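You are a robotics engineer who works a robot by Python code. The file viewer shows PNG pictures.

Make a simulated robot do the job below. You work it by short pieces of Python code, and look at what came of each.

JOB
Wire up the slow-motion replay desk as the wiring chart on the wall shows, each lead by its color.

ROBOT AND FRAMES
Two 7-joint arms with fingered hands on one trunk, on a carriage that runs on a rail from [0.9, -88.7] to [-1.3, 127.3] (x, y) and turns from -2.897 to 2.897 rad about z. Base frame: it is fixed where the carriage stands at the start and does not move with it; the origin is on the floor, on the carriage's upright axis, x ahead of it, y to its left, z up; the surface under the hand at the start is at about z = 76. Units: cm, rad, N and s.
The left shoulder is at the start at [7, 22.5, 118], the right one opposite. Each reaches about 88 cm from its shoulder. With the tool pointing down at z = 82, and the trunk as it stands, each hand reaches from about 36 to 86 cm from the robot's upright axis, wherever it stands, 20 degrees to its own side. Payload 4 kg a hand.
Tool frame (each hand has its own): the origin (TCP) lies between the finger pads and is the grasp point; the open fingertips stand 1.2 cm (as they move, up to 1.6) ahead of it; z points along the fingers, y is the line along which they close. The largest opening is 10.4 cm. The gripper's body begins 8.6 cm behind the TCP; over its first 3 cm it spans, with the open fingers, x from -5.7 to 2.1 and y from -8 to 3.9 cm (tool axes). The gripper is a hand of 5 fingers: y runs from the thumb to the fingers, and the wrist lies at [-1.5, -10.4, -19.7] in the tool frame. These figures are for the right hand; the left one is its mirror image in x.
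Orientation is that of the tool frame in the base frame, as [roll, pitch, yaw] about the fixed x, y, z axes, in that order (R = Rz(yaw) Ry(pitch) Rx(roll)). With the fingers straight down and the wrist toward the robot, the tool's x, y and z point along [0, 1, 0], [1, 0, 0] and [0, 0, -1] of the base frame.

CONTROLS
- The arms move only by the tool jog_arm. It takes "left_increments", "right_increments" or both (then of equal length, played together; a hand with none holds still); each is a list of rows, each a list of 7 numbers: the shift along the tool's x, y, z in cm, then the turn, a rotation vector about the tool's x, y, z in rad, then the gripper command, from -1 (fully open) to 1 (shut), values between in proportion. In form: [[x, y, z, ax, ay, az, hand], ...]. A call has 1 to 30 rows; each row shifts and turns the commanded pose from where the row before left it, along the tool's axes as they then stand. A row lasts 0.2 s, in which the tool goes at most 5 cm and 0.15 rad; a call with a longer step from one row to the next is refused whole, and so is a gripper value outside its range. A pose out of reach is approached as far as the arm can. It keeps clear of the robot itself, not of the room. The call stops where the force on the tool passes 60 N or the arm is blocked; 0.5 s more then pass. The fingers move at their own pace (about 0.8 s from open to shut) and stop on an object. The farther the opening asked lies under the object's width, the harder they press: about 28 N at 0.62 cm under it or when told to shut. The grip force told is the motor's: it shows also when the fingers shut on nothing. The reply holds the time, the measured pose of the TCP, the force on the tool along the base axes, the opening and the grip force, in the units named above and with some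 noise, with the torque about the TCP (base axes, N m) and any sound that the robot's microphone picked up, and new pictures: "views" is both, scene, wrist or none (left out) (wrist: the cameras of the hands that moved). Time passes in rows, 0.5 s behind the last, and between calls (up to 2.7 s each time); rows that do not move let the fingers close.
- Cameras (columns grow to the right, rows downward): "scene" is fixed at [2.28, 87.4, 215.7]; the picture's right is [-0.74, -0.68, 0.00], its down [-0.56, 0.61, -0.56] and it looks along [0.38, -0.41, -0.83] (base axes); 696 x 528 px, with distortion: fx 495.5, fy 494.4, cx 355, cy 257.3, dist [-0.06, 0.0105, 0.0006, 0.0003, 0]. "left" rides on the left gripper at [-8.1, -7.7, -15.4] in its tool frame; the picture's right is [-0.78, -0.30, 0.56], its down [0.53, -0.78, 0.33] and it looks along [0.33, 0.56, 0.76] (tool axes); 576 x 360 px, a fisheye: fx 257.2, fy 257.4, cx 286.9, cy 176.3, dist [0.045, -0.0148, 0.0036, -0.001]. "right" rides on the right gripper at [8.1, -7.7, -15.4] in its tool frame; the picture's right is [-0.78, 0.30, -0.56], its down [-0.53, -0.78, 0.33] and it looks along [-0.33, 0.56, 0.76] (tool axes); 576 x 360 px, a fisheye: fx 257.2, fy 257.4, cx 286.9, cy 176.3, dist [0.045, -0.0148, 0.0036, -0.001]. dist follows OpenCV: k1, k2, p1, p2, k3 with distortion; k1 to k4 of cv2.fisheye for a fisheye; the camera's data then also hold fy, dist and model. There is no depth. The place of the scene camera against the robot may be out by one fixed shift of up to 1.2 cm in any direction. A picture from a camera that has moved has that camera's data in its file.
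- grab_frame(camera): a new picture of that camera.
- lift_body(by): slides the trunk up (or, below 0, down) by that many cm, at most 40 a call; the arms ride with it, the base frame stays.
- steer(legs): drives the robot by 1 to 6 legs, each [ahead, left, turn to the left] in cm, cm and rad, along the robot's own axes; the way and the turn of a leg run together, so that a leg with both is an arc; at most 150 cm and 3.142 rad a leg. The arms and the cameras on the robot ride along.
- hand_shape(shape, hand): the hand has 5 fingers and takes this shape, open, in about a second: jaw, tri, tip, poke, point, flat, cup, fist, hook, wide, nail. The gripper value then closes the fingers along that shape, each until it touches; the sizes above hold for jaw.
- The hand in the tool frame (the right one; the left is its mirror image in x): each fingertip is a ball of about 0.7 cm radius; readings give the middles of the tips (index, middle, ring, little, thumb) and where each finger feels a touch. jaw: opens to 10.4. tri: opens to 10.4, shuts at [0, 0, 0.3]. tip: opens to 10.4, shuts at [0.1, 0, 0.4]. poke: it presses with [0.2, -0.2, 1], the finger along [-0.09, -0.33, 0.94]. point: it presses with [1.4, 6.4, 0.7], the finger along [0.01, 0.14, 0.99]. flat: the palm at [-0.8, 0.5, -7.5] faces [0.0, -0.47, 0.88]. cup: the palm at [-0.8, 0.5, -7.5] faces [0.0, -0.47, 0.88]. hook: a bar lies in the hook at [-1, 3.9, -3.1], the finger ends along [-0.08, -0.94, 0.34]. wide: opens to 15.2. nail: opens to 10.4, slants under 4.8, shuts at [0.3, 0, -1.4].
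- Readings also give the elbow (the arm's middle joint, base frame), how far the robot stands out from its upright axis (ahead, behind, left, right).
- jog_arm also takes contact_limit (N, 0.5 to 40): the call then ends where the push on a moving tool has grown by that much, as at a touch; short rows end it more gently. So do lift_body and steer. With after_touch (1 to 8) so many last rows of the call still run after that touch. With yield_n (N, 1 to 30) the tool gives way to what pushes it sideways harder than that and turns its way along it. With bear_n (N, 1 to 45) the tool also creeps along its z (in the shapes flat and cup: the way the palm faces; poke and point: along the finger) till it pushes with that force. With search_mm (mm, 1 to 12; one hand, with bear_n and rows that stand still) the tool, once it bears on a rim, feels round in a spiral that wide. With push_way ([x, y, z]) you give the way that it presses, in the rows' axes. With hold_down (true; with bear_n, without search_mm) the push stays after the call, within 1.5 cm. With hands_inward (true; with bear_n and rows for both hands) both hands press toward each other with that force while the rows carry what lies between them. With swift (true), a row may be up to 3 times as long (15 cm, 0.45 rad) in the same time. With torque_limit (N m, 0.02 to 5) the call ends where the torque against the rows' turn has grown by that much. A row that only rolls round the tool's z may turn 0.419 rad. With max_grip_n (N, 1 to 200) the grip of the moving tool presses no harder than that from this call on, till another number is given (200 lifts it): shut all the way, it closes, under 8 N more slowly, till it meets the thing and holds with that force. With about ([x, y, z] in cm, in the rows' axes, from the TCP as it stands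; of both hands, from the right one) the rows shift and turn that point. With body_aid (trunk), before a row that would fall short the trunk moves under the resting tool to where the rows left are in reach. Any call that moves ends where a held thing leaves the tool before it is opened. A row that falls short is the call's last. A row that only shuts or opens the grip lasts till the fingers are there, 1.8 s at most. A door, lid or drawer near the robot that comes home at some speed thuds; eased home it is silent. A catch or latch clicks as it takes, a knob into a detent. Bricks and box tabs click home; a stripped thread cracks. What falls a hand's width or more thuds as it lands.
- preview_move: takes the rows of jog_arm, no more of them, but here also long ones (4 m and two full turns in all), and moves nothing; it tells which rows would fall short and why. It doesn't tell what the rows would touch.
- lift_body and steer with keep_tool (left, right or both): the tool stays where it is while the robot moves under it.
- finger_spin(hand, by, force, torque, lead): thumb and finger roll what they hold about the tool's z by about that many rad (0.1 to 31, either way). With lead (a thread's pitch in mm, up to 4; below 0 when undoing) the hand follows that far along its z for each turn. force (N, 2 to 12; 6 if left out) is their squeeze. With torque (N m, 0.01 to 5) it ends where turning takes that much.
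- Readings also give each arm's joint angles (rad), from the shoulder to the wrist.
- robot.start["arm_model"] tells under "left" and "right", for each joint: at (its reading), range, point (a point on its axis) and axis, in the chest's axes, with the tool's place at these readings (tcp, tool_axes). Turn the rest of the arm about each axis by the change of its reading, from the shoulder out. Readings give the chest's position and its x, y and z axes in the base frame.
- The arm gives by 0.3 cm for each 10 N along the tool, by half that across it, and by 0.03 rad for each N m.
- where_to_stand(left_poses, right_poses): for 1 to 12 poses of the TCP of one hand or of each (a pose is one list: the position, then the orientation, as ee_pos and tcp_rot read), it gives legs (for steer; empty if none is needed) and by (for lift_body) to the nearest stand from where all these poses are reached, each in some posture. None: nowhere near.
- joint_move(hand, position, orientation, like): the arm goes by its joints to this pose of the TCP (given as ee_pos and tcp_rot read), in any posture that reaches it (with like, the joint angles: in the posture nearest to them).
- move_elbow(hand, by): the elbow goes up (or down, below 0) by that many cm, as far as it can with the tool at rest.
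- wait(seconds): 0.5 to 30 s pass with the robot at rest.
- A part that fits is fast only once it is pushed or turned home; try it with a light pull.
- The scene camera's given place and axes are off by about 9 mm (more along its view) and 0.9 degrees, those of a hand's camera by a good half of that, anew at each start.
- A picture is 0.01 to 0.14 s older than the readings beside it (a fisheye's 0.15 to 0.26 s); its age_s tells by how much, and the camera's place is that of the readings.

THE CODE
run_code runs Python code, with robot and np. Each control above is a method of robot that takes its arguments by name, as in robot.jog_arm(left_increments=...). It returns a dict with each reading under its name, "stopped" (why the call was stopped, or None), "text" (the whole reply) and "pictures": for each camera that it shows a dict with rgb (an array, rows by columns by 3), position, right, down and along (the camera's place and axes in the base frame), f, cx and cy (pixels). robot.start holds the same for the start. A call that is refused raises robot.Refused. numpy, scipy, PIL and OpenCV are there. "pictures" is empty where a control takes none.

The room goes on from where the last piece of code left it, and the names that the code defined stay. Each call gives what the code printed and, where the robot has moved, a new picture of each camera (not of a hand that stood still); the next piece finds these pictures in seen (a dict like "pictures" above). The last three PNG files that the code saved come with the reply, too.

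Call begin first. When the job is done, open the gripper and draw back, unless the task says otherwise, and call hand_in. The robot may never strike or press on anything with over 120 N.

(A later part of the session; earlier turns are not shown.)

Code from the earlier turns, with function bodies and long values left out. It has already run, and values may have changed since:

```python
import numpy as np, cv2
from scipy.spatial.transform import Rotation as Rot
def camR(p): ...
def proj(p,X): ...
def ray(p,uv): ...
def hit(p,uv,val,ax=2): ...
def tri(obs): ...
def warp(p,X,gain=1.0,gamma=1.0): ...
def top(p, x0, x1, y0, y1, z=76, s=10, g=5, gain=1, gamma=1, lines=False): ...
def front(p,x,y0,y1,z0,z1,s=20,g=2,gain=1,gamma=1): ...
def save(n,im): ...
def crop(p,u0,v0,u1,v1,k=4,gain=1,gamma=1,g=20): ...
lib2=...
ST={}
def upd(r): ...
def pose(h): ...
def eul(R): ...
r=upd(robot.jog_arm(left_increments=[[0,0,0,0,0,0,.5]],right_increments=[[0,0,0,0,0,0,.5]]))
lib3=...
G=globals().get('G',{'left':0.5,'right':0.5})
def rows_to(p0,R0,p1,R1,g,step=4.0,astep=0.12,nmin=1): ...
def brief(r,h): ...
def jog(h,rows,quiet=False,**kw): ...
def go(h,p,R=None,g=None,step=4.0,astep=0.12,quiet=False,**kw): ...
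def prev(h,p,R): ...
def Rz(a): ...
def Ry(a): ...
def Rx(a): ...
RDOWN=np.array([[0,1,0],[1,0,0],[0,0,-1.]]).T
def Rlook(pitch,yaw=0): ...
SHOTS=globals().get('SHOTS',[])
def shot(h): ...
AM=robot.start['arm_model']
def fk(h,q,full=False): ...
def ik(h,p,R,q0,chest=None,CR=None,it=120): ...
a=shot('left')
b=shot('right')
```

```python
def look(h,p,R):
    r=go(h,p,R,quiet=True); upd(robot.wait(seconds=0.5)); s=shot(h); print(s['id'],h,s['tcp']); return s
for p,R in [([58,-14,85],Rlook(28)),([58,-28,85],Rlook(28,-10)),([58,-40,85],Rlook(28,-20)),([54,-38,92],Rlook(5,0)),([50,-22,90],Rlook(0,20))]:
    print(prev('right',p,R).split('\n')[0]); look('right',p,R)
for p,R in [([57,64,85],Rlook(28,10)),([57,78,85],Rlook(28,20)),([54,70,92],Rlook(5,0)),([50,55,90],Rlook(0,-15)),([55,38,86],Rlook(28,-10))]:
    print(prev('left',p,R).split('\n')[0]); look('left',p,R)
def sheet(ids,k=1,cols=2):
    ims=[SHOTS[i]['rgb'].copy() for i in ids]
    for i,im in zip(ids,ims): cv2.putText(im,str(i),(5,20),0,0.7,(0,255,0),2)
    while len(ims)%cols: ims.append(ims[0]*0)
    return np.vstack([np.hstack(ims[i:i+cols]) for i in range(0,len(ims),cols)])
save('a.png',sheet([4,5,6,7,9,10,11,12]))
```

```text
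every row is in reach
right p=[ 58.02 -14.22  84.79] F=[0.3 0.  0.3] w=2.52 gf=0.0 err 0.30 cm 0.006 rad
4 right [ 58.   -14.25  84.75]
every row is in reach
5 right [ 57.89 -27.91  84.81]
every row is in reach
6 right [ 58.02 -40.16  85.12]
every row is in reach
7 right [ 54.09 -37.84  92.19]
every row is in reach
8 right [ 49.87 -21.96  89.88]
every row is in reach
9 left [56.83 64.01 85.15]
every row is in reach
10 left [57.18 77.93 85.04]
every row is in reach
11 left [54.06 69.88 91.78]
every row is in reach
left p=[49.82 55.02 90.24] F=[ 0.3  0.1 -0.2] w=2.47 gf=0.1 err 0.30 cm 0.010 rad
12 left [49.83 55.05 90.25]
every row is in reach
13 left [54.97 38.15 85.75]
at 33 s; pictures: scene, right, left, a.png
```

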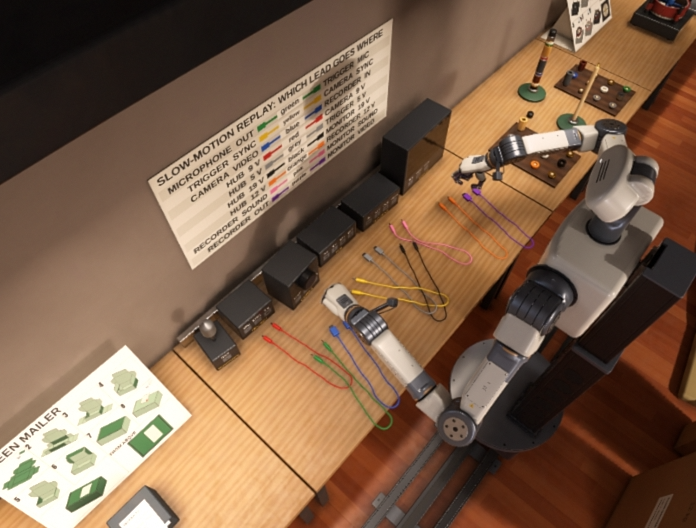

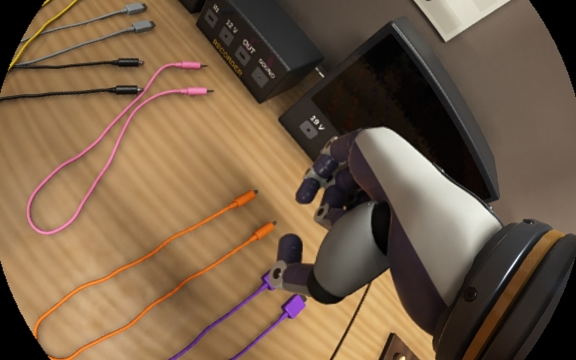

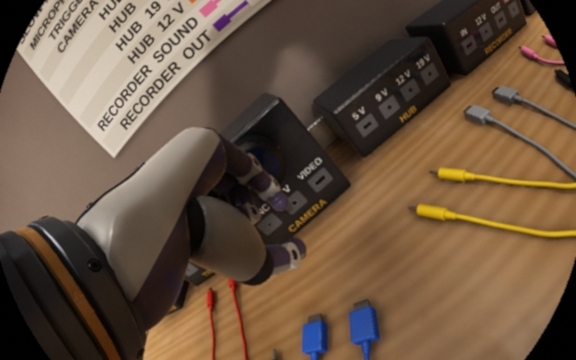

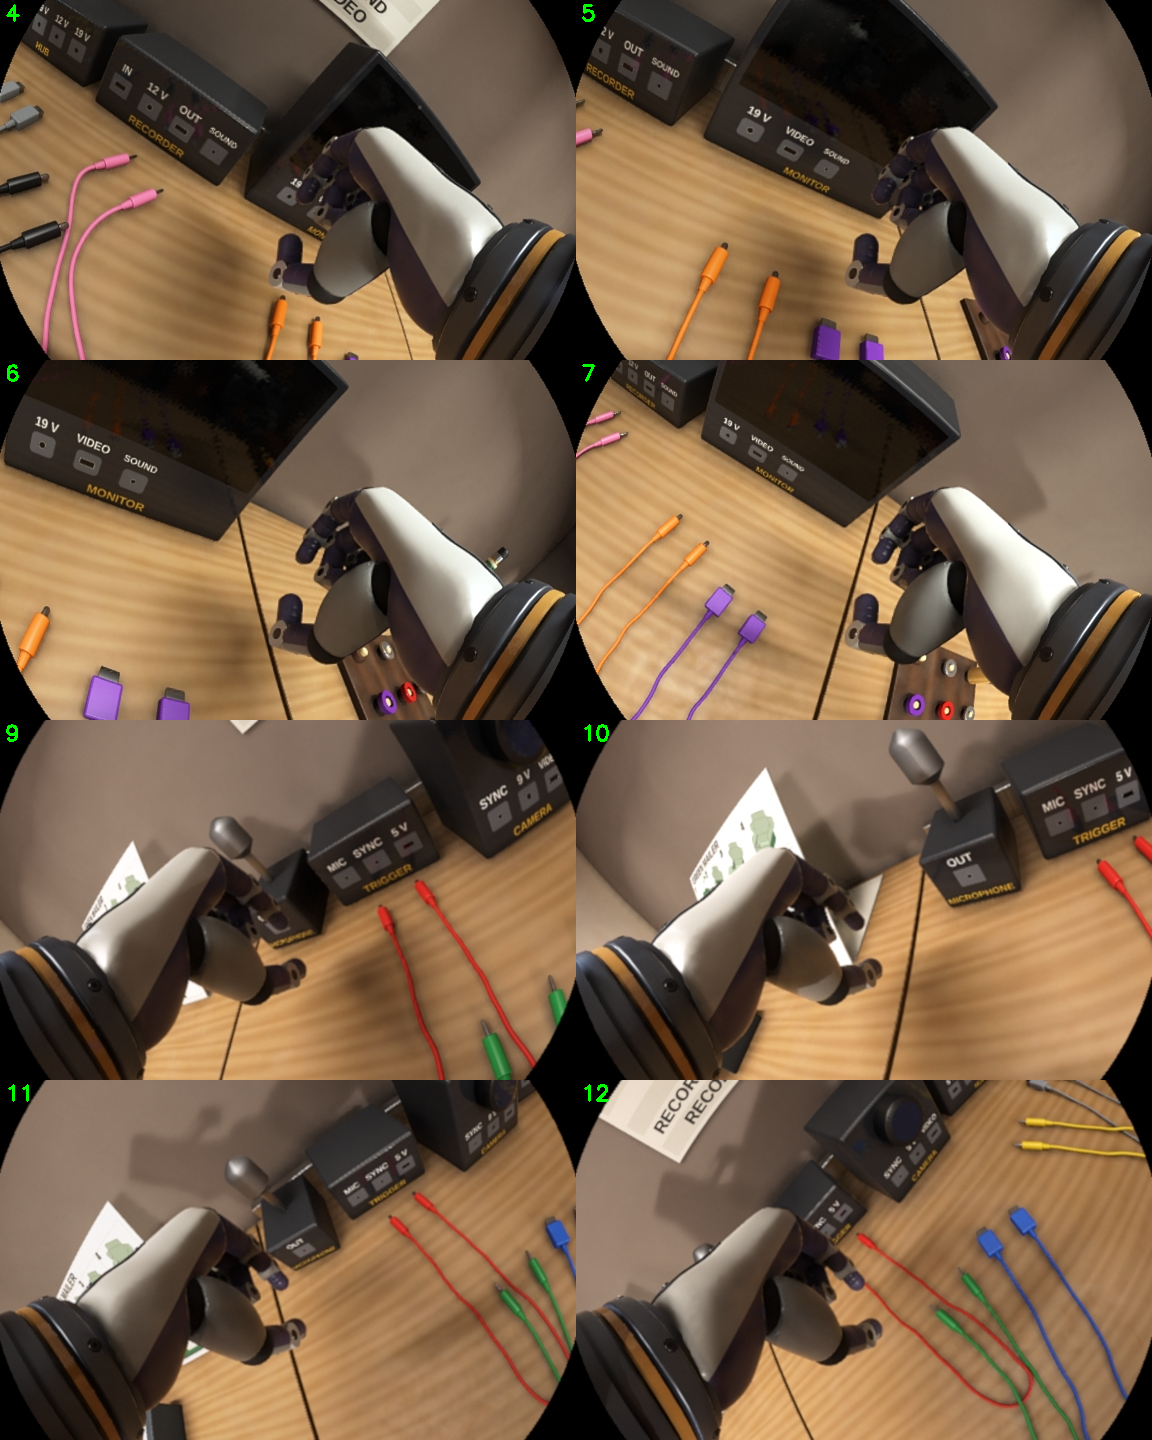

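```python
obs0={'CSYNC':[(2,360.5,160.5),(9,500,97)],'C9':[(2,390.5,137.5),(9,528,75),(13,295,202)],'CVID':[(2,419,115),(13,320,180)],
'H5':[(2,462,65),(3,91,60)],'H9':[(2,483,50),(3,114,75.5)],'H12':[(2,502,36.5),(3,139.5,92.5)],'H19':[(3,166,110.5),(4,77,49)],
'RIN':[(3,221.5,153),(4,121,86)],'R12':[(3,251,173.5),(4,150,106)],'ROUT':[(3,280,193.5),(4,182,129)],'RSND':[(3,306,211),(4,213,152),(5,84,86)],
'M19':[(5,174,130),(6,42,85)],'MVID':[(5,214,150),(6,87,103)],'MSND':[(5,252,169),(6,133,121)],
'TMIC':[(9,345,157),(10,483,101)],'TSYNC':[(9,376,141),(10,519,87)],'T5':[(2,291,186),(9,408,124),(10,552,74)],'MIC':[(10,393,156),(11,303,170)]}
SOCK={}
for k,o in obs0.items():
    X,e=tri([(SHOTS[i],(u,v)) for i,u,v in o]); SOCK[k]=X; print(k,X,e)
save('a.png',np.vstack([front(SHOTS[3],70.3,8,30,75,84,s=50,g=1,gamma=.7),front(SHOTS[6],70.8,-36,-14,75,84,s=50,g=1,gamma=.7)]))
```

```text
CSYNC [65.69 43.85 80.2 ] [array([0.5, 0.6]), array([-0.5, -0.7])]
C9 [66.54 39.55 80.03] [array([ 1.1, -0.7]), array([-0.3,  0.7]), array([-0.7,  0.1])]
CVID [67.39 35.42 79.77] [array([0.1, 0.1]), array([-0.1, -0.1])]
H5 [70.37 26.26 79.91] [array([1.1, 1.6]), array([ 1.1, -1.7])]
H9 [70.46 22.25 79.92] [array([1. , 1.5]), array([ 1. , -1.6])]
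H12 [70.61 18.18 79.89] [array([0.9, 1.3]), array([ 0.9, -1.4])]
H19 [70.46 14.08 79.91] [array([ 0.5, -0.7]), array([-0.5,  0.7])]
RIN [69.62  5.61 79.82] [array([ 0.1, -0.2]), array([-0.2,  0.3])]
R12 [69.38  1.23 79.93] [array([ 0.4, -0.5]), array([-0.5,  0.5])]
ROUT [69.18 -3.31 79.94] [array([ 0.4, -0.4]), array([-0.4,  0.5])]
RSND [68.8  -7.61 80.02] [array([0. , 0.1]), array([-0.2, -0.1]), array([ 0.2, -0.1])]
M19 [ 69.88 -18.35  79.82] [array([-0.5,  1.1]), array([ 0.5, -1.4])]
MVID [ 70.19 -23.41  79.81] [array([-0.6,  1.2]), array([ 0.5, -1.5])]
MSND [ 69.93 -28.44  80.18] [array([-0.5,  1. ]), array([ 0.5, -1.3])]
TMIC [69.79 61.43 80.19] [array([0.2, 0.4]), array([-0.2, -0.5])]
TSYNC [69.82 57.34 80.03] [array([0.3, 0.5]), array([-0.3, -0.6])]
T5 [69.59 53.36 80.09] [array([0.6, 0.1]), array([-0.7,  0.9]), array([ 0. , -1.3])]
MIC [68.1  71.97 79.3 ] [array([0.6, 0.2]), array([-0.4,  0. ])]
at 33 s; pictures: a.png
```

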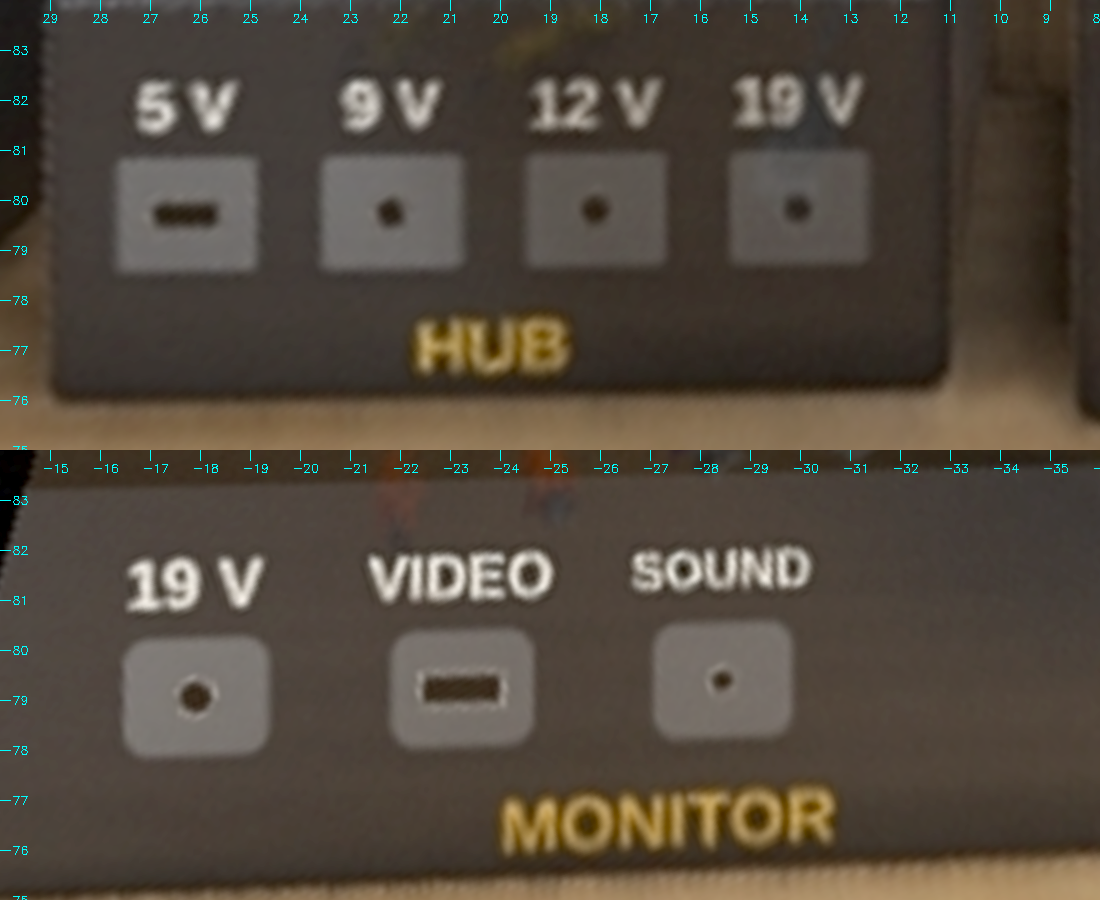

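```python
def Rw(h,th=35,yaw=0,roll=0):
    t=np.radians(th); f=np.array([np.cos(t),0,np.sin(t)]); z=np.array([np.sin(t),0,-np.cos(t)])
    x=f if h=='right' else -f
    R=np.array([x,np.cross(z,x),z]).T
    return Rz(yaw)@Rx(roll)@R
print(ST['right_joint angles'],ST['left_joint angles'])
for th in (20,35):
  for x in (52,66):
    for y in (-55,-40,-25,-10,5):
        q,e,ea,m,pts=ik('right',[x,y,78],Rw('right',th),ST['right_joint angles'],chest=[0,0,118])
        print(th,x,y,q,'%.2f %.3f marg %.2f'%(e,ea,m),'elbow',pts[3],'wrist',pts[5])
```

```text
[0.997, 1.127, -1.185, 2.154, 0.887, -1.073, 0.728] [-0.136, 0.714, 0.162, 1.918, 0.84, -0.668, -0.096]
20 52 -55 [ 0.13  0.81 -0.12  1.63  0.13 -1.43  1.83] 0.00 0.000 marg 0.58 elbow [ 11.9  -47.06  94.92] wrist [ 43.85 -44.55  96.02]
20 52 -40 [ 0.15  0.08  0.15  1.83 -0.53 -1.56  1.43] 0.00 0.000 marg 0.45 elbow [ 14.08 -25.5   84.82] wrist [ 43.85 -29.55  96.02]
20 52 -25 [ 0.15 -0.12 -0.14  1.82 -0.79 -1.69  1.61] 0.00 0.000 marg 0.28 elbow [ 13.97 -18.15  84.95] wrist [ 43.85 -14.55  96.02]
20 52 -10 [ 0.22 -0.28 -0.42  1.61 -0.92 -1.83  1.87] 0.00 0.000 marg 0.12 elbow [ 15.98 -12.41  86.74] wrist [43.85  0.45 96.02]
20 52 5 [ 0.48 -0.38 -0.74  1.17 -0.67 -1.99  2.29] 1.16 0.015 marg 0.02 elbow [22.6  -8.6  91.11] wrist [44.18 14.72 95.38]
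20 66 -55 [ 0.67  0.63 -0.4   1.02  0.06 -1.27  1.75] 0.00 0.000 marg 0.74 elbow [ 25.93 -41.83  97.31] wrist [ 57.85 -44.55  96.02]
20 66 -40 [ 0.56  0.22 -0.09  1.25 -0.42 -1.48  1.66] 0.00 0.000 marg 0.53 elbow [ 26.22 -29.62  90.8 ] wrist [ 57.85 -29.55  96.02]
20 66 -25 [ 0.56 -0.05 -0.17  1.24 -0.65 -1.6   1.78] 0.00 0.000 marg 0.35 elbow [ 26.82 -20.34  90.39] wrist [ 57.85 -14.55  96.02]
20 66 -10 [ 0.71 -0.19 -0.49  0.99 -0.55 -1.73  2.1 ] 0.00 0.000 marg 0.21 elbow [ 29.89 -15.11  93.9 ] wrist [57.85  0.45 96.02]
20 66 5 [ 1.13 -0.38 -1.14  0.12  0.17 -1.52  2.51] 11.07 0.147 marg 0.02 elbow [ 35.18  -8.16 105.34] wrist [61.37  6.7  94.34]
35 52 -55 [ 0.02  0.36  0.35  1.71 -0.17 -1.15  1.54] 0.00 0.000 marg 0.76 elbow [  9.59 -35.13  86.48] wrist [ 39.46 -44.55  93.29]
35 52 -40 [-0.01  0.12  0.12  1.91 -0.49 -1.32  1.67] 0.00 0.000 marg 0.52 elbow [  8.81 -26.87  84.28] wrist [ 39.46 -29.55  93.29]
35 52 -25 [ 0.01 -0.04 -0.22  1.9  -0.79 -1.49  1.87] 0.00 0.000 marg 0.37 elbow [  9.41 -20.87  84.07] wrist [ 39.46 -14.55  93.29]
35 52 -10 [ 0.11 -0.21 -0.51  1.69 -0.98 -1.66  2.09] 0.00 0.000 marg 0.19 elbow [ 12.28 -14.56  85.31] wrist [39.46  0.45 93.29]
35 52 5 [ 0.33 -0.38 -0.78  1.26 -0.91 -1.84  2.41] 0.36 0.006 marg 0.02 elbow [18.41 -8.55 89.1 ] wrist [39.53 15.24 93.08]
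35 66 -55 [ 0.46  0.39  0.14  1.18 -0.28 -1.04  1.63] 0.00 0.000 marg 0.79 elbow [ 22.76 -35.65  90.82] wrist [ 53.46 -44.55  93.29]
35 66 -40 [ 0.4   0.14  0.04  1.4  -0.54 -1.23  1.75] 0.00 0.000 marg 0.54 elbow [ 21.97 -27.22  87.78] wrist [ 53.46 -29.55  93.29]
35 66 -25 [ 0.42 -0.02 -0.22  1.39 -0.7  -1.42  1.97] 0.00 0.000 marg 0.38 elbow [ 22.64 -21.45  87.77] wrist [ 53.46 -14.55  93.29]
35 66 -10 [ 0.55 -0.18 -0.49  1.16 -0.74 -1.58  2.24] 0.00 0.000 marg 0.22 elbow [ 25.77 -15.47  90.47] wrist [53.46  0.45 93.29]
35 66 5 [ 0.9  -0.38 -0.96  0.52 -0.31 -1.6   2.67] 3.34 0.044 marg 0.02 elbow [32.02 -8.33 99.75] wrist [54.67 13.12 92.34]
at 33 s; pictures: none, as the robot has not moved
```

```python
r=upd(robot.lift_body(by=6)); print(brief(r,'right'),r['chest position'])
for p,R in [([56,-22,88],Rlook(20,-35)),([55,-20,87],Rw('right',45,35)),([54,-22,86],Rw('right',45,0)),([58,-12,86],Rw('right',50,10)),([56,0,86],Rw('right',50,25)),([58,8,86],Rlook(25,-20)),([58,4,88],Rlook(15,15))]:
    t=prev('right',p,R).split('\n')[0]; print(t)
    if t.startswith('every'): look('right',p,R); print(ST['right_elbow'],ST['right_joint angles'])
save('a.png',sheet(list(range(14,len(SHOTS)))))
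```

```text
right p=[ 49.83 -21.78  95.85] F=[-0.5  0.5  0.2] w=2.52 gf=0.0 [0.1, 0.03, 123.95]
every row is in reach
14 right [ 55.95 -22.01  88.09]
[26.88, -42.38, 104.31] [0.775, 0.677, -1.26, 1.916, -0.058, -1.721, 1.679]
every row is in reach
15 right [ 55.01 -20.08  87.13]
[18.12, -46.47, 102.46] [0.447, 0.827, -1.021, 2.028, -0.147, -1.255, 2.416]
every row is in reach
16 right [ 54.11 -22.07  85.94]
[19.2, -36.46, 95.54] [0.372, 0.475, -0.895, 1.878, -0.4, -1.812, 2.583]
every row is in reach
17 right [ 58.04 -12.08  86.15]
[21.3, -30.24, 94.12] [0.421, 0.279, -0.956, 1.714, -0.538, -1.656, 2.546]
every row is in reach
right p=[55.71  0.09 85.99] F=[ 0.6 -1.1 -0.1] w=2.52 gf=0.0 err 0.30 cm 0.006 rad
18 right [55.74  0.06 86.02]
[22.24, -25.9, 93.83] [0.447, 0.152, -1.1, 1.676, -0.553, -1.567, 2.477]
every row is in reach
right p=[58.05  8.23 85.76] F=[ 0.5 -0.2  0. ] w=2.52 gf=0.1 err 0.34 cm 0.007 rad
19 right [58.06  8.2  85.79]
[32.8, -17.94, 102.37] [0.864, -0.073, -1.471, 1.302, -0.216, -1.672, 1.684]
every row is in reach
right p=[58.14  3.72 88.03] F=[-0.7  0.2  0.2] w=2.52 gf=0.0 err 0.31 cm 0.008 rad
20 right [58.16  3.76 88.06]
[34.51, -32.13, 106.48] [0.997, 0.346, -1.468, 1.695, 0.173, -1.157, 1.265]
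at 50 s; pictures: scene, right, left, a.png
```

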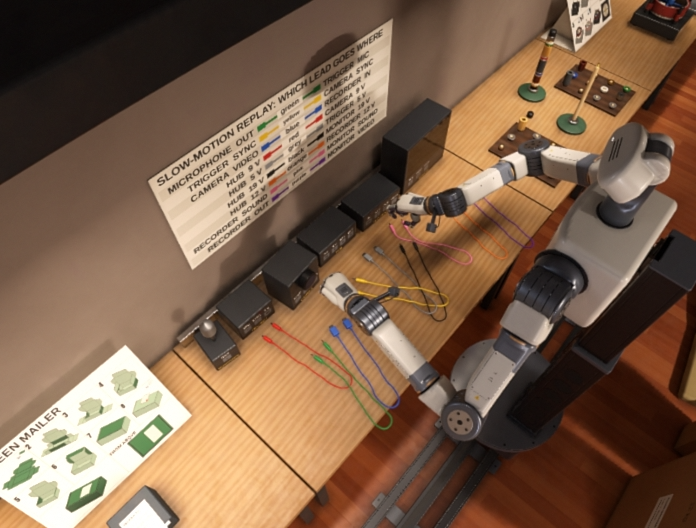

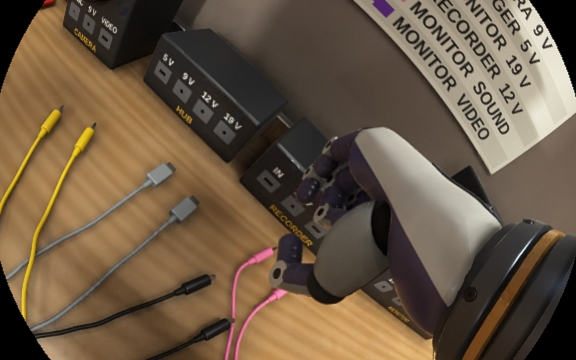

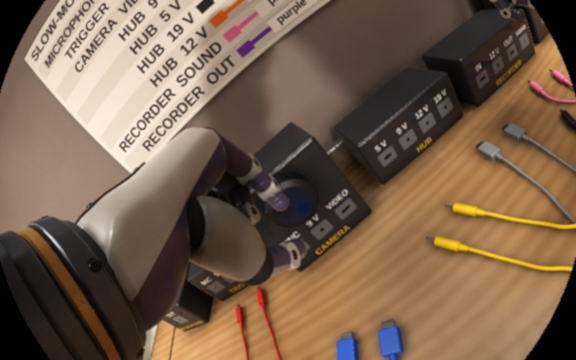

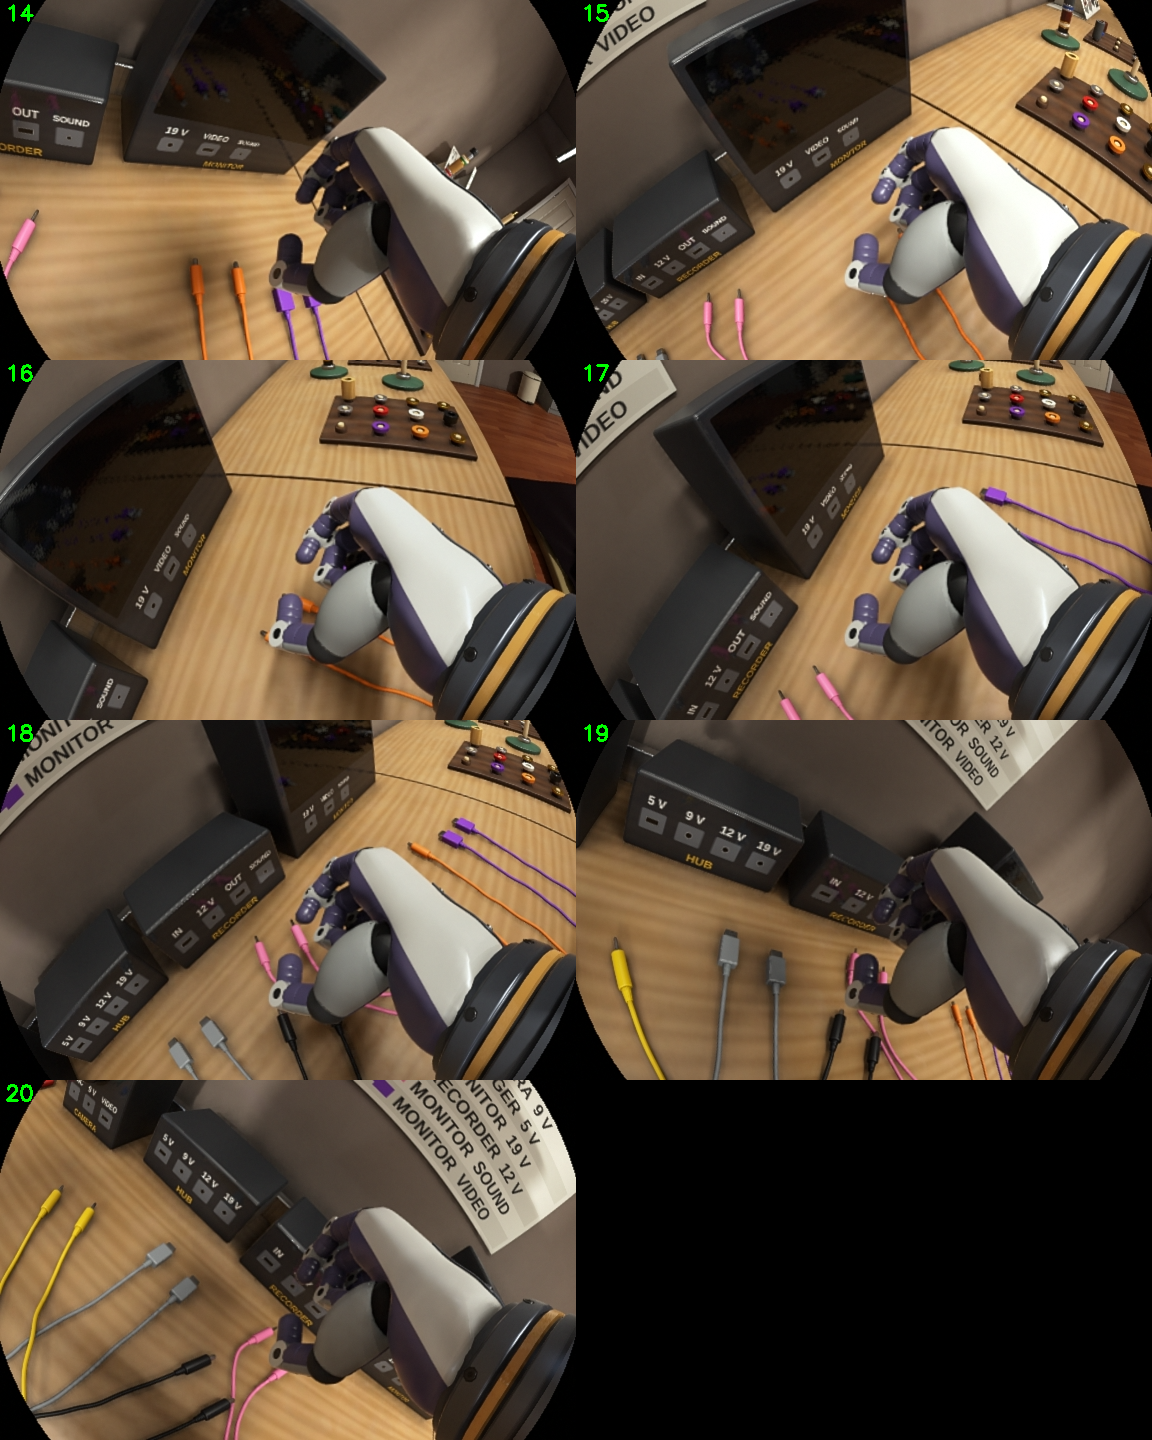

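```python
go('right',[52,-14,92],Rlook(15,-10),quiet=True)
for p,R in [([55,28,86],Rlook(25,0)),([54,20,88],Rlook(20,-20)),([55,34,88],Rlook(25,25)),([54,42,88],Rw('left',45,-35)),([54,52,86],Rw('left',50,-5)),([56,62,86],Rw('left',50,-20)),([56,56,87],Rlook(25,35)),([55,66,88],Rlook(15,-10))]:
    t=prev('left',p,R).split('\n')[0]
    if t.startswith('every'): look('left',p,R)
    else: print(t)
lib4=r'''
from scipy.optimize import least_squares
from scipy.ndimage import gaussian_filter
CAL=globals().get('CAL',{'left':np.zeros(6),'right':np.zeros(6),'scene':np.zeros(6)})
def cal(p,c=None):
    c=CAL[p['cam']] if c is None else c
    R=camR(p).T; q=dict(p); q['position']=np.array(p['position'])+R@c[:3]
    R2=R@Rot.from_rotvec(c[3:]).as_matrix(); q['right'],q['down'],q['along']=R2.T; return q
DEV={'MIC':['MIC'],'T':['TMIC','TSYNC','T5'],'C':['CSYNC','C9','CVID'],'H':['H5','H9','H12','H19'],'R':['RIN','R12','ROUT','RSND'],'M':['M19','MVID','MSND']}
DEVOF={s:d for d,l in DEV.items() for s in l}
HOLE={k:(.6,.6) for k in DEVOF}
for k in('MIC','TMIC','TSYNC','CSYNC','RSND','MSND'):HOLE[k]=(.4,.4)
for k in('H5','T5'):HOLE[k]=(1.28,.5)
for k in('CVID','RIN','ROUT','MVID'):HOLE[k]=(1.5,.52)
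def axes_of(k):
    a=np.radians(YAW[DEVOF[k]]); return np.array([np.cos(a),np.sin(a),0]),np.array([-np.sin(a),np.cos(a),0])
def face(p,k,W=2.6,H=2.2,s=20,C=None):
    n,l=axes_of(k); C=SOCK[k] if C is None else C
    a=np.arange(-int(W*s),int(W*s)+1)/s;b=np.arange(-int(H*s),int(H*s)+1)/s
    A,B=np.meshgrid(a,b); X=C-A[...,None]*l-B[...,None]*np.array([0,0,1.])
    return warp(p,X),X
def templ(k,s=20,sig=1.5):
    a=np.arange(-int(1.75*s),int(1.75*s)+1)/s;b=np.arange(-int(1.45*s),int(1.45*s)+1)/s;A,B=np.meshgrid(a,b)
    f=lambda d:np.clip(.5-d*s,0,1)
    T=f(np.abs(A)-1.4)*f(np.abs(B)-1.15);w,h=HOLE[k]
    T=T-1.2*(f(np.hypot(A,B)-w/2) if w==h else f(np.abs(A)-w/2)*f(np.abs(B)-h/2))
    return gaussian_filter(T,sig).astype(np.float32)
def peak(M):
    j,i=np.unravel_index(M.argmax(),M.shape)
    if j in(0,M.shape[0]-1) or i in(0,M.shape[1]-1): return None
    di=.5*(M[j,i-1]-M[j,i+1])/(M[j,i-1]-2*M[j,i]+M[j,i+1]);dj=.5*(M[j-1,i]-M[j+1,i])/(M[j-1,i]-2*M[j,i]+M[j+1,i])
    return i+di,j+dj,M[j,i]
def detect(p,k,thr=.8,maxang=66):
    n,l=axes_of(k); d=SOCK[k]-p['position'];D=np.linalg.norm(d)
    if d@n/D<np.cos(np.radians(maxang)) or D>48: return None
    u,v=proj(p,SOCK[k])
    if not(14<u<562 and 14<v<346) or np.hypot(u-287,v-178)>275: return None
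    im,X=face(p,k); g=im.astype(np.float32).mean(2);T=templ(k)
    M=cv2.matchTemplate(g,T,cv2.TM_CCOEFF_NORMED);pk=peak(M)
    if pk is None or pk[2]<thr: return None
    a=(pk[0]-(M.shape[1]-1)/2)/20;b=(pk[1]-(M.shape[0]-1)/2)/20
    return proj(p,SOCK[k]-a*l-b*np.array([0,0,1.])),pk[2],(-a,-b)
'''
open('lib4.py','w').write(lib4); exec(lib4)
YAW={'MIC':-5.,'T':-1.,'C':11.,'H':0.5,'R':-3.5,'M':1.}
def BA(ids,verbose=True):
    global SOCK
    keys=list(SOCK); O=[]
    for i in ids:
        p=SHOTS[i]
        if p['cam']=='scene':continue
        for k in keys:
            d=detect(cal(p),k)
            if d: O.append((i,k,d[0]))
    def res(x):
        c={'left':x[:6],'right':x[6:12]};S=x[12:].reshape(-1,3);cs={i:cal(SHOTS[i],c[SHOTS[i]['cam']]) for i in set(o[0] for o in O)}
        r=[proj(cs[i],S[keys.index(k)])-uv for i,k,uv in O]
        return np.r_[np.ravel(r),x[:3]/1.5,x[3:6]/.03,x[6:9]/1.5,x[9:12]/.03,(S-np.array([SOCK[k] for k in keys])).ravel()*.05]
    x0=np.r_[CAL['left'],CAL['right'],np.ravel([SOCK[k] for k in keys])]
    s=least_squares(res,x0,loss='soft_l1',f_scale=.7)
    CAL['left']=s.x[:6];CAL['right']=s.x[6:12];SOCK=dict(zip(keys,s.x[12:].reshape(-1,3)))
    r=res(s.x)[:2*len(O)].reshape(-1,2)
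    for d,l in DEV.items():
        if len(l)>1:
            P=np.array([SOCK[k] for k in l]);YAW[d]=-np.degrees(np.arctan(np.polyfit(P[:,1],P[:,0],1)[0]))
    if verbose:
        print(len(O),'rms',np.sqrt((r**2).mean()),{h:np.r_[CAL[h][:3],np.degrees(CAL[h][3:])] for h in('left','right')})
        for k in keys: print(k,SOCK[k],sum(o[1]==k for o in O))
        print(YAW)
        for i in sorted(set(o[0] for o in O)):
            m=np.array([o[0]==i for o in O]);print(i,m.sum(),r[m].mean(0),end='; ')
BA(range(len(SHOTS)),False);BA(range(len(SHOTS)))
```

```text
right p=[ 51.71 -13.88  91.95] F=[-0.2  0.   0.2] w=2.52 gf=0.0 err 0.32 cm 0.009 rad
21 left [55.04 27.95 86.28]
22 left [54.07 20.06 87.86]
23 left [55.07 33.98 88.02]
24 left [53.98 41.81 87.92]
25 left [53.92 52.1  85.87]
26 left [55.82 61.87 86.09]
27 left [56.18 56.16 86.98]
28 left [54.87 65.99 87.98]
168 rms 0.5209850428787798 {'left': array([ 0.16, -0.01, -0.21, -0.15,  0.09,  0.13]), 'right': array([-0.13, -0.17,  0.06, -0.43,  0.07,  0.23])}
CSYNC [65.72 43.53 79.98] 12
C9 [66.15 39.37 80.01] 11
CVID [66.69 35.21 79.98] 8
H5 [70.17 25.96 80.  ] 9
H9 [70.21 21.96 79.99] 9
H12 [70.27 17.94 79.98] 11
H19 [70.26 13.96 80.  ] 10
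RIN [69.34  5.61 79.93] 10
R12 [69.16  1.22 79.94] 11
ROUT [68.96 -3.2  79.98] 11
RSND [68.81 -7.62 79.98] 10
M19 [ 69.87 -18.41  79.91] 11
MVID [ 70.04 -23.41  79.91] 8
MSND [ 70.27 -28.42  79.88] 8
TMIC [69.59 61.12 79.92] 8
TSYNC [69.51 57.08 79.91] 8
T5 [69.35 53.04 80.  ] 9
MIC [67.35 71.52 79.74] 4
{'MIC': -5.0, 'T': np.float64(-1.739470870262981), 'C': np.float64(6.641764869230273), 'H': np.float64(0.45522861448502394), 'R': np.float64(-2.3291651418902313), 'M': np.float64(2.298753426343483)}
2 7 [ 1.   -0.61]; 3 7 [ 0.84 -0.37]; 4 7 [-0.31  0.3 ]; 5 5 [0.57 1.12]; 6 3 [ 0.22 -0.57]; 7 5 [-0.08  0.11]; 8 5 [-0.26 -0.38]; 9 5 [0.   0.23]; 10 3 [ 0.42 -0.33]; 11 7 [0.04 0.18]; 12 4 [-0.23  0.35]; 13 8 [-0.12 -0.21]; 14 5 [0.03 0.03]; 15 7 [-0.44 -0.14]; 16 4 [-0.22  1.63]; 17 6 [0.24 0.3 ]; 18 11 [-0.18 -0.76]; 19 6 [-0.18 -0.25]; 20 9 [0.11 0.44]; 21 7 [0.3  0.37]; 22 8 [-0.01  0.5 ]; 23 7 [-0.22  1.27]; 24 10 [-0.06 -0.06]; 25 6 [-0.14 -0.52]; 26 5 [-0.8   0.13]; 27 5 [ 0.26 -1.08]; 28 6 [-0.19 -0.39];
at 69 s; pictures: scene, right, left
```

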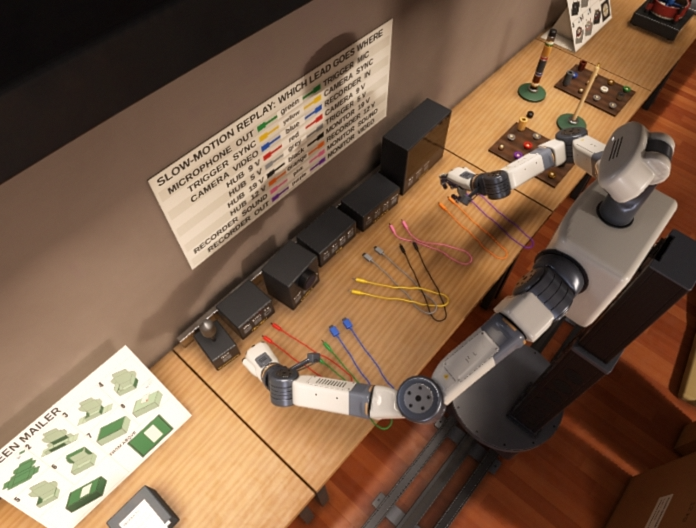

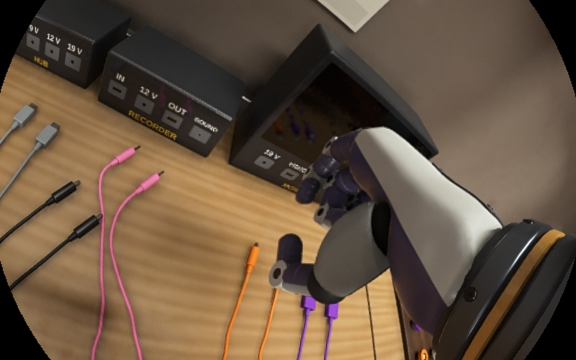

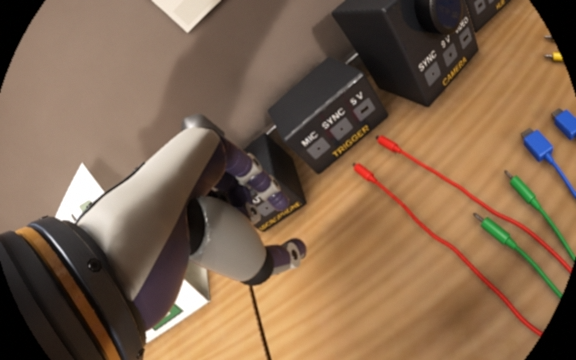

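```python
save('a.png',np.hstack([top(cal(SHOTS[19]),50,67,-7,18,z=76.5,s=30,g=1*2),top(cal(SHOTS[20]),50,67,20,32,z=76.5,s=30,g=2)]))
save('b.png',np.hstack([top(cal(SHOTS[7]),45,62,-38,-16,z=76.5,s=30,g=2),top(cal(SHOTS[12]),45,62,35,56,z=76.5,s=30,g=2)]))
```

```text
at 69 s; pictures: a.png, b.png
```

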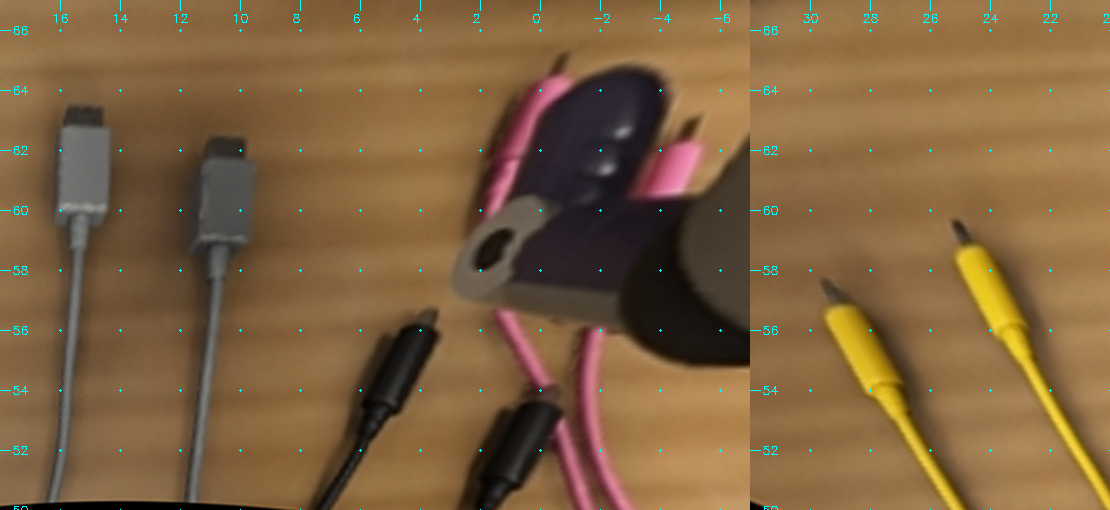

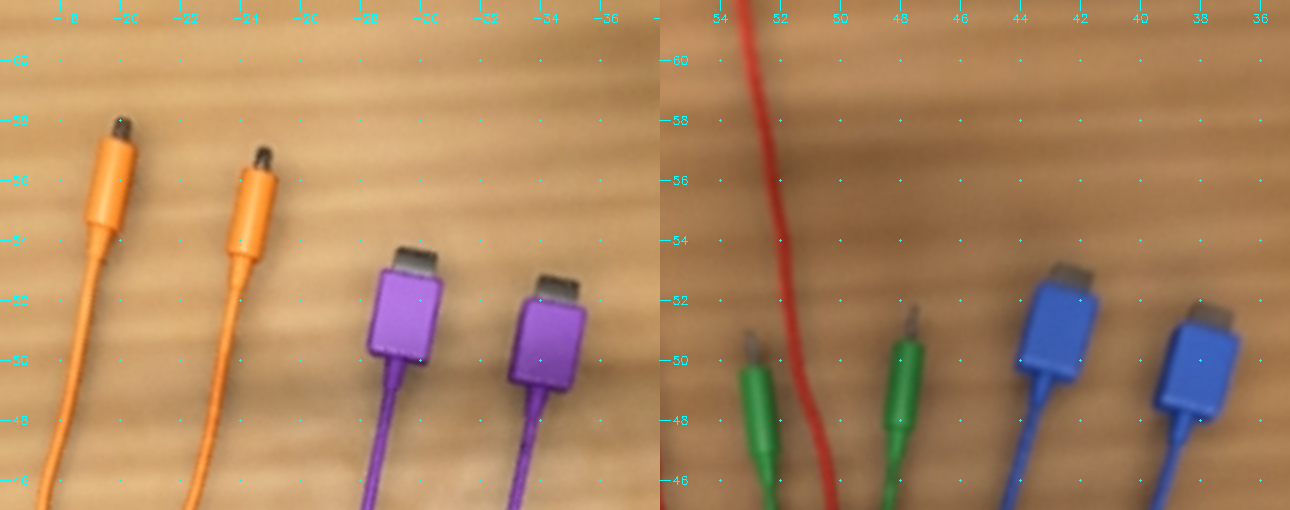

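```python
go('left',[48,48,100],Rlook(15,-10))
go('right',[52,-22,94],Rw('right',35,10))
r=upd(robot.hand_shape(shape='tip',hand='right'))
r=upd(robot.steer(legs=[[0,28,0]])); print(brief(r,'right'),r['robot x, y, heading'],r['chest position'],r['chest axes'])
go('right',[58,-2,86],Rw('right',35,-22),g=0.45)
def fine(h,p,R,tol=0.04,n=4,**kw):
    for i in range(n):
        p1,R1=pose(h)
        if np.linalg.norm(p1-p)<tol and np.linalg.norm(Rot.from_matrix(R1.T@R).as_rotvec())<0.004: break
        r=jog(h,rows_to(p1,R1,p,R,G[h]),quiet=True,**kw)
        if r['stopped']: break
    p1,R1=pose(h); return i,p1-p,np.degrees(Rot.from_matrix(R@R1.T).as_rotvec())
print(fine('right',np.array([58,-2,86.]),Rw('right',35,-22)))
print(ST['right_elbow'],ST['right_joint angles'],ST['right_fingertips'])
upd(robot.wait(seconds=.5)); a=shot('right'); b=shot('left')
for p in(a,b):
  for k in SOCK:
    d=detect(cal(p),k,maxang=72)
    if d: print(p['cam'],k,np.array(d[2]),round(d[1],2))
save('a.png',top(cal(a),54,70,-10,10,z=76.55,s=35,g=2))
```

```text
left p=[48.03 47.95 99.93] F=[-0.3 -0.5 -0.1] w=2.47 gf=0.0 err 0.09 cm 0.005 rad
right p=[ 52.11 -21.97  94.09] F=[-0.8  0.1  0.3] w=2.52 gf=0.0 err 0.15 cm 0.003 rad
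right p=[51.83  6.18 93.92] F=[ 0.3 -0.4  0.1] w=10.34 gf=0.1 [-0.57, 28.06, -0.002] [-0.3, 28.12, 123.96] [[1.0, 0.0024, 0.0001], [-0.0024, 1.0, 0.0006], [-0.0001, -0.0006, 1.0]]
right p=[58.01 -1.82 86.27] F=[0.1 0.3 0.3] w=2.69 gf=0.0 err 0.32 cm 0.001 rad
(3, array([-0.03,  0.  , -0.1 ]), array([ 0.07,  0.1 , -0.09]))
[23.78, -4.91, 96.3] [0.501, 0.358, -0.646, 1.569, -0.302, -1.962, 2.506] [[0.03, 2.04, 0.37], [-0.95, -0.39, -4.74], [-2.54, -0.68, -5.53], [-3.68, -0.79, -6.23], [-0.03, -2.3, 0.3]]
right RIN [ 0.05 -0.21] 0.97
right R12 [ 0.   -0.17] 0.95
right ROUT [-0.05 -0.12] 0.93
right RSND [-0.1  -0.14] 0.95
left MIC [-0.26  0.1 ] 0.95
at 81 s; pictures: scene, right, left, a.png
```

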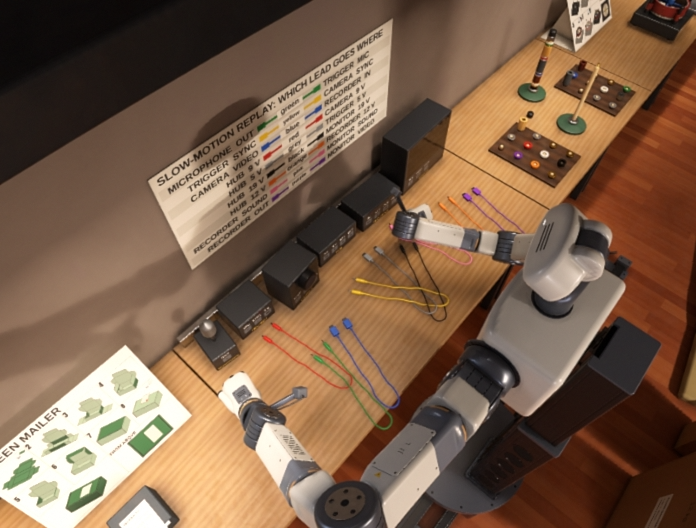

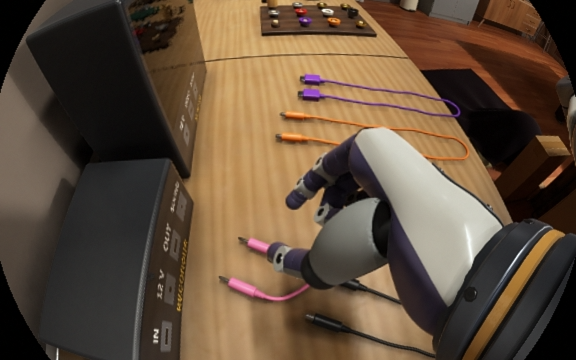

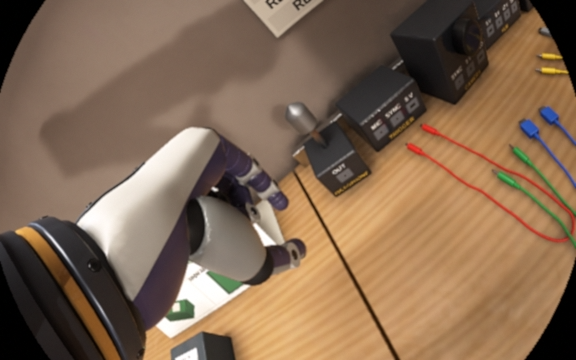

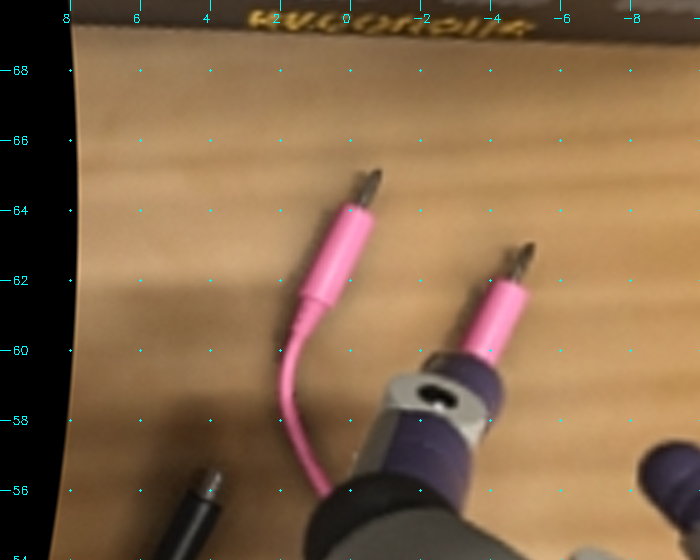

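```python
r=upd(robot.steer(legs=[[0,10,0]],keep_tool='right')); print(brief(r,'right'),r['robot x, y, heading'],ST['right_joint angles'])
PIN=np.array([0,-0.08,0.35])
def tcp_for(pinch,R): return np.array(pinch,float)-R@PIN
R=Rw('right',35,-25)
go('right',tcp_for([62.7,0.4,79.5],R),R,g=0.55)
print(ST['right_elbow'],ST['right_joint angles'])
CAMT={'left':np.array([-8.1,-7.7,-15.4]),'right':np.array([8.1,-7.7,-15.4])}
p,R2=[57,27,85],Rlook(30,-30)
print(p+R2@CAMT['left'],prev('left',p,R2))
go('left',[50,45,92],Rlook(25,-20));go('left',p,R2)
upd(robot.wait(seconds=.5)); a=shot('right'); b=shot('left')
u,v=proj(cal(b),[62.7,0.4,79.5]).astype(int);print(u,v)
save('a.png',crop(b,max(u-90,0),max(v-70,0),u+70,v+60,k=5,gamma=.8))
```

```text
right p=[58.01 -2.05 85.91] F=[-0.5  0.4 -0.4] w=2.66 gf=0.1 [-0.65, 38.64, -0.001] [0.438, 0.52, -0.504, 1.58, -0.222, -1.81, 2.426]
right p=[62.5   0.51 79.76] F=[ 0.1 -0.3 -0.4] w=2.30 gf=0.1 err 0.10 cm 0.003 rad
[25.16, 5.41, 97.37] [0.552, 0.34, -0.553, 1.194, -0.309, -1.66, 2.534]
[40.51 27.17 94.49] every row is in reach
left fingertips at the last pose, as now bent (base frame): [[58.7, 25.9, 85.6], [55.1, 29.0, 88.8], [55.2, 30.7, 89.5], [55.5, 31.9, 89.9], [55.5, 27.7, 83.7]]
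left p=[49.81 44.68 91.99] F=[-0.1 -0.2 -0.8] w=2.47 gf=0.0 err 0.37 cm 0.002 rad
left p=[57.22 27.21 85.04] F=[ 0.2 -0.1  0.6] w=2.47 gf=0.0 err 0.31 cm 0.004 rad
431 80
at 92 s; pictures: scene, right, left, a.png
```

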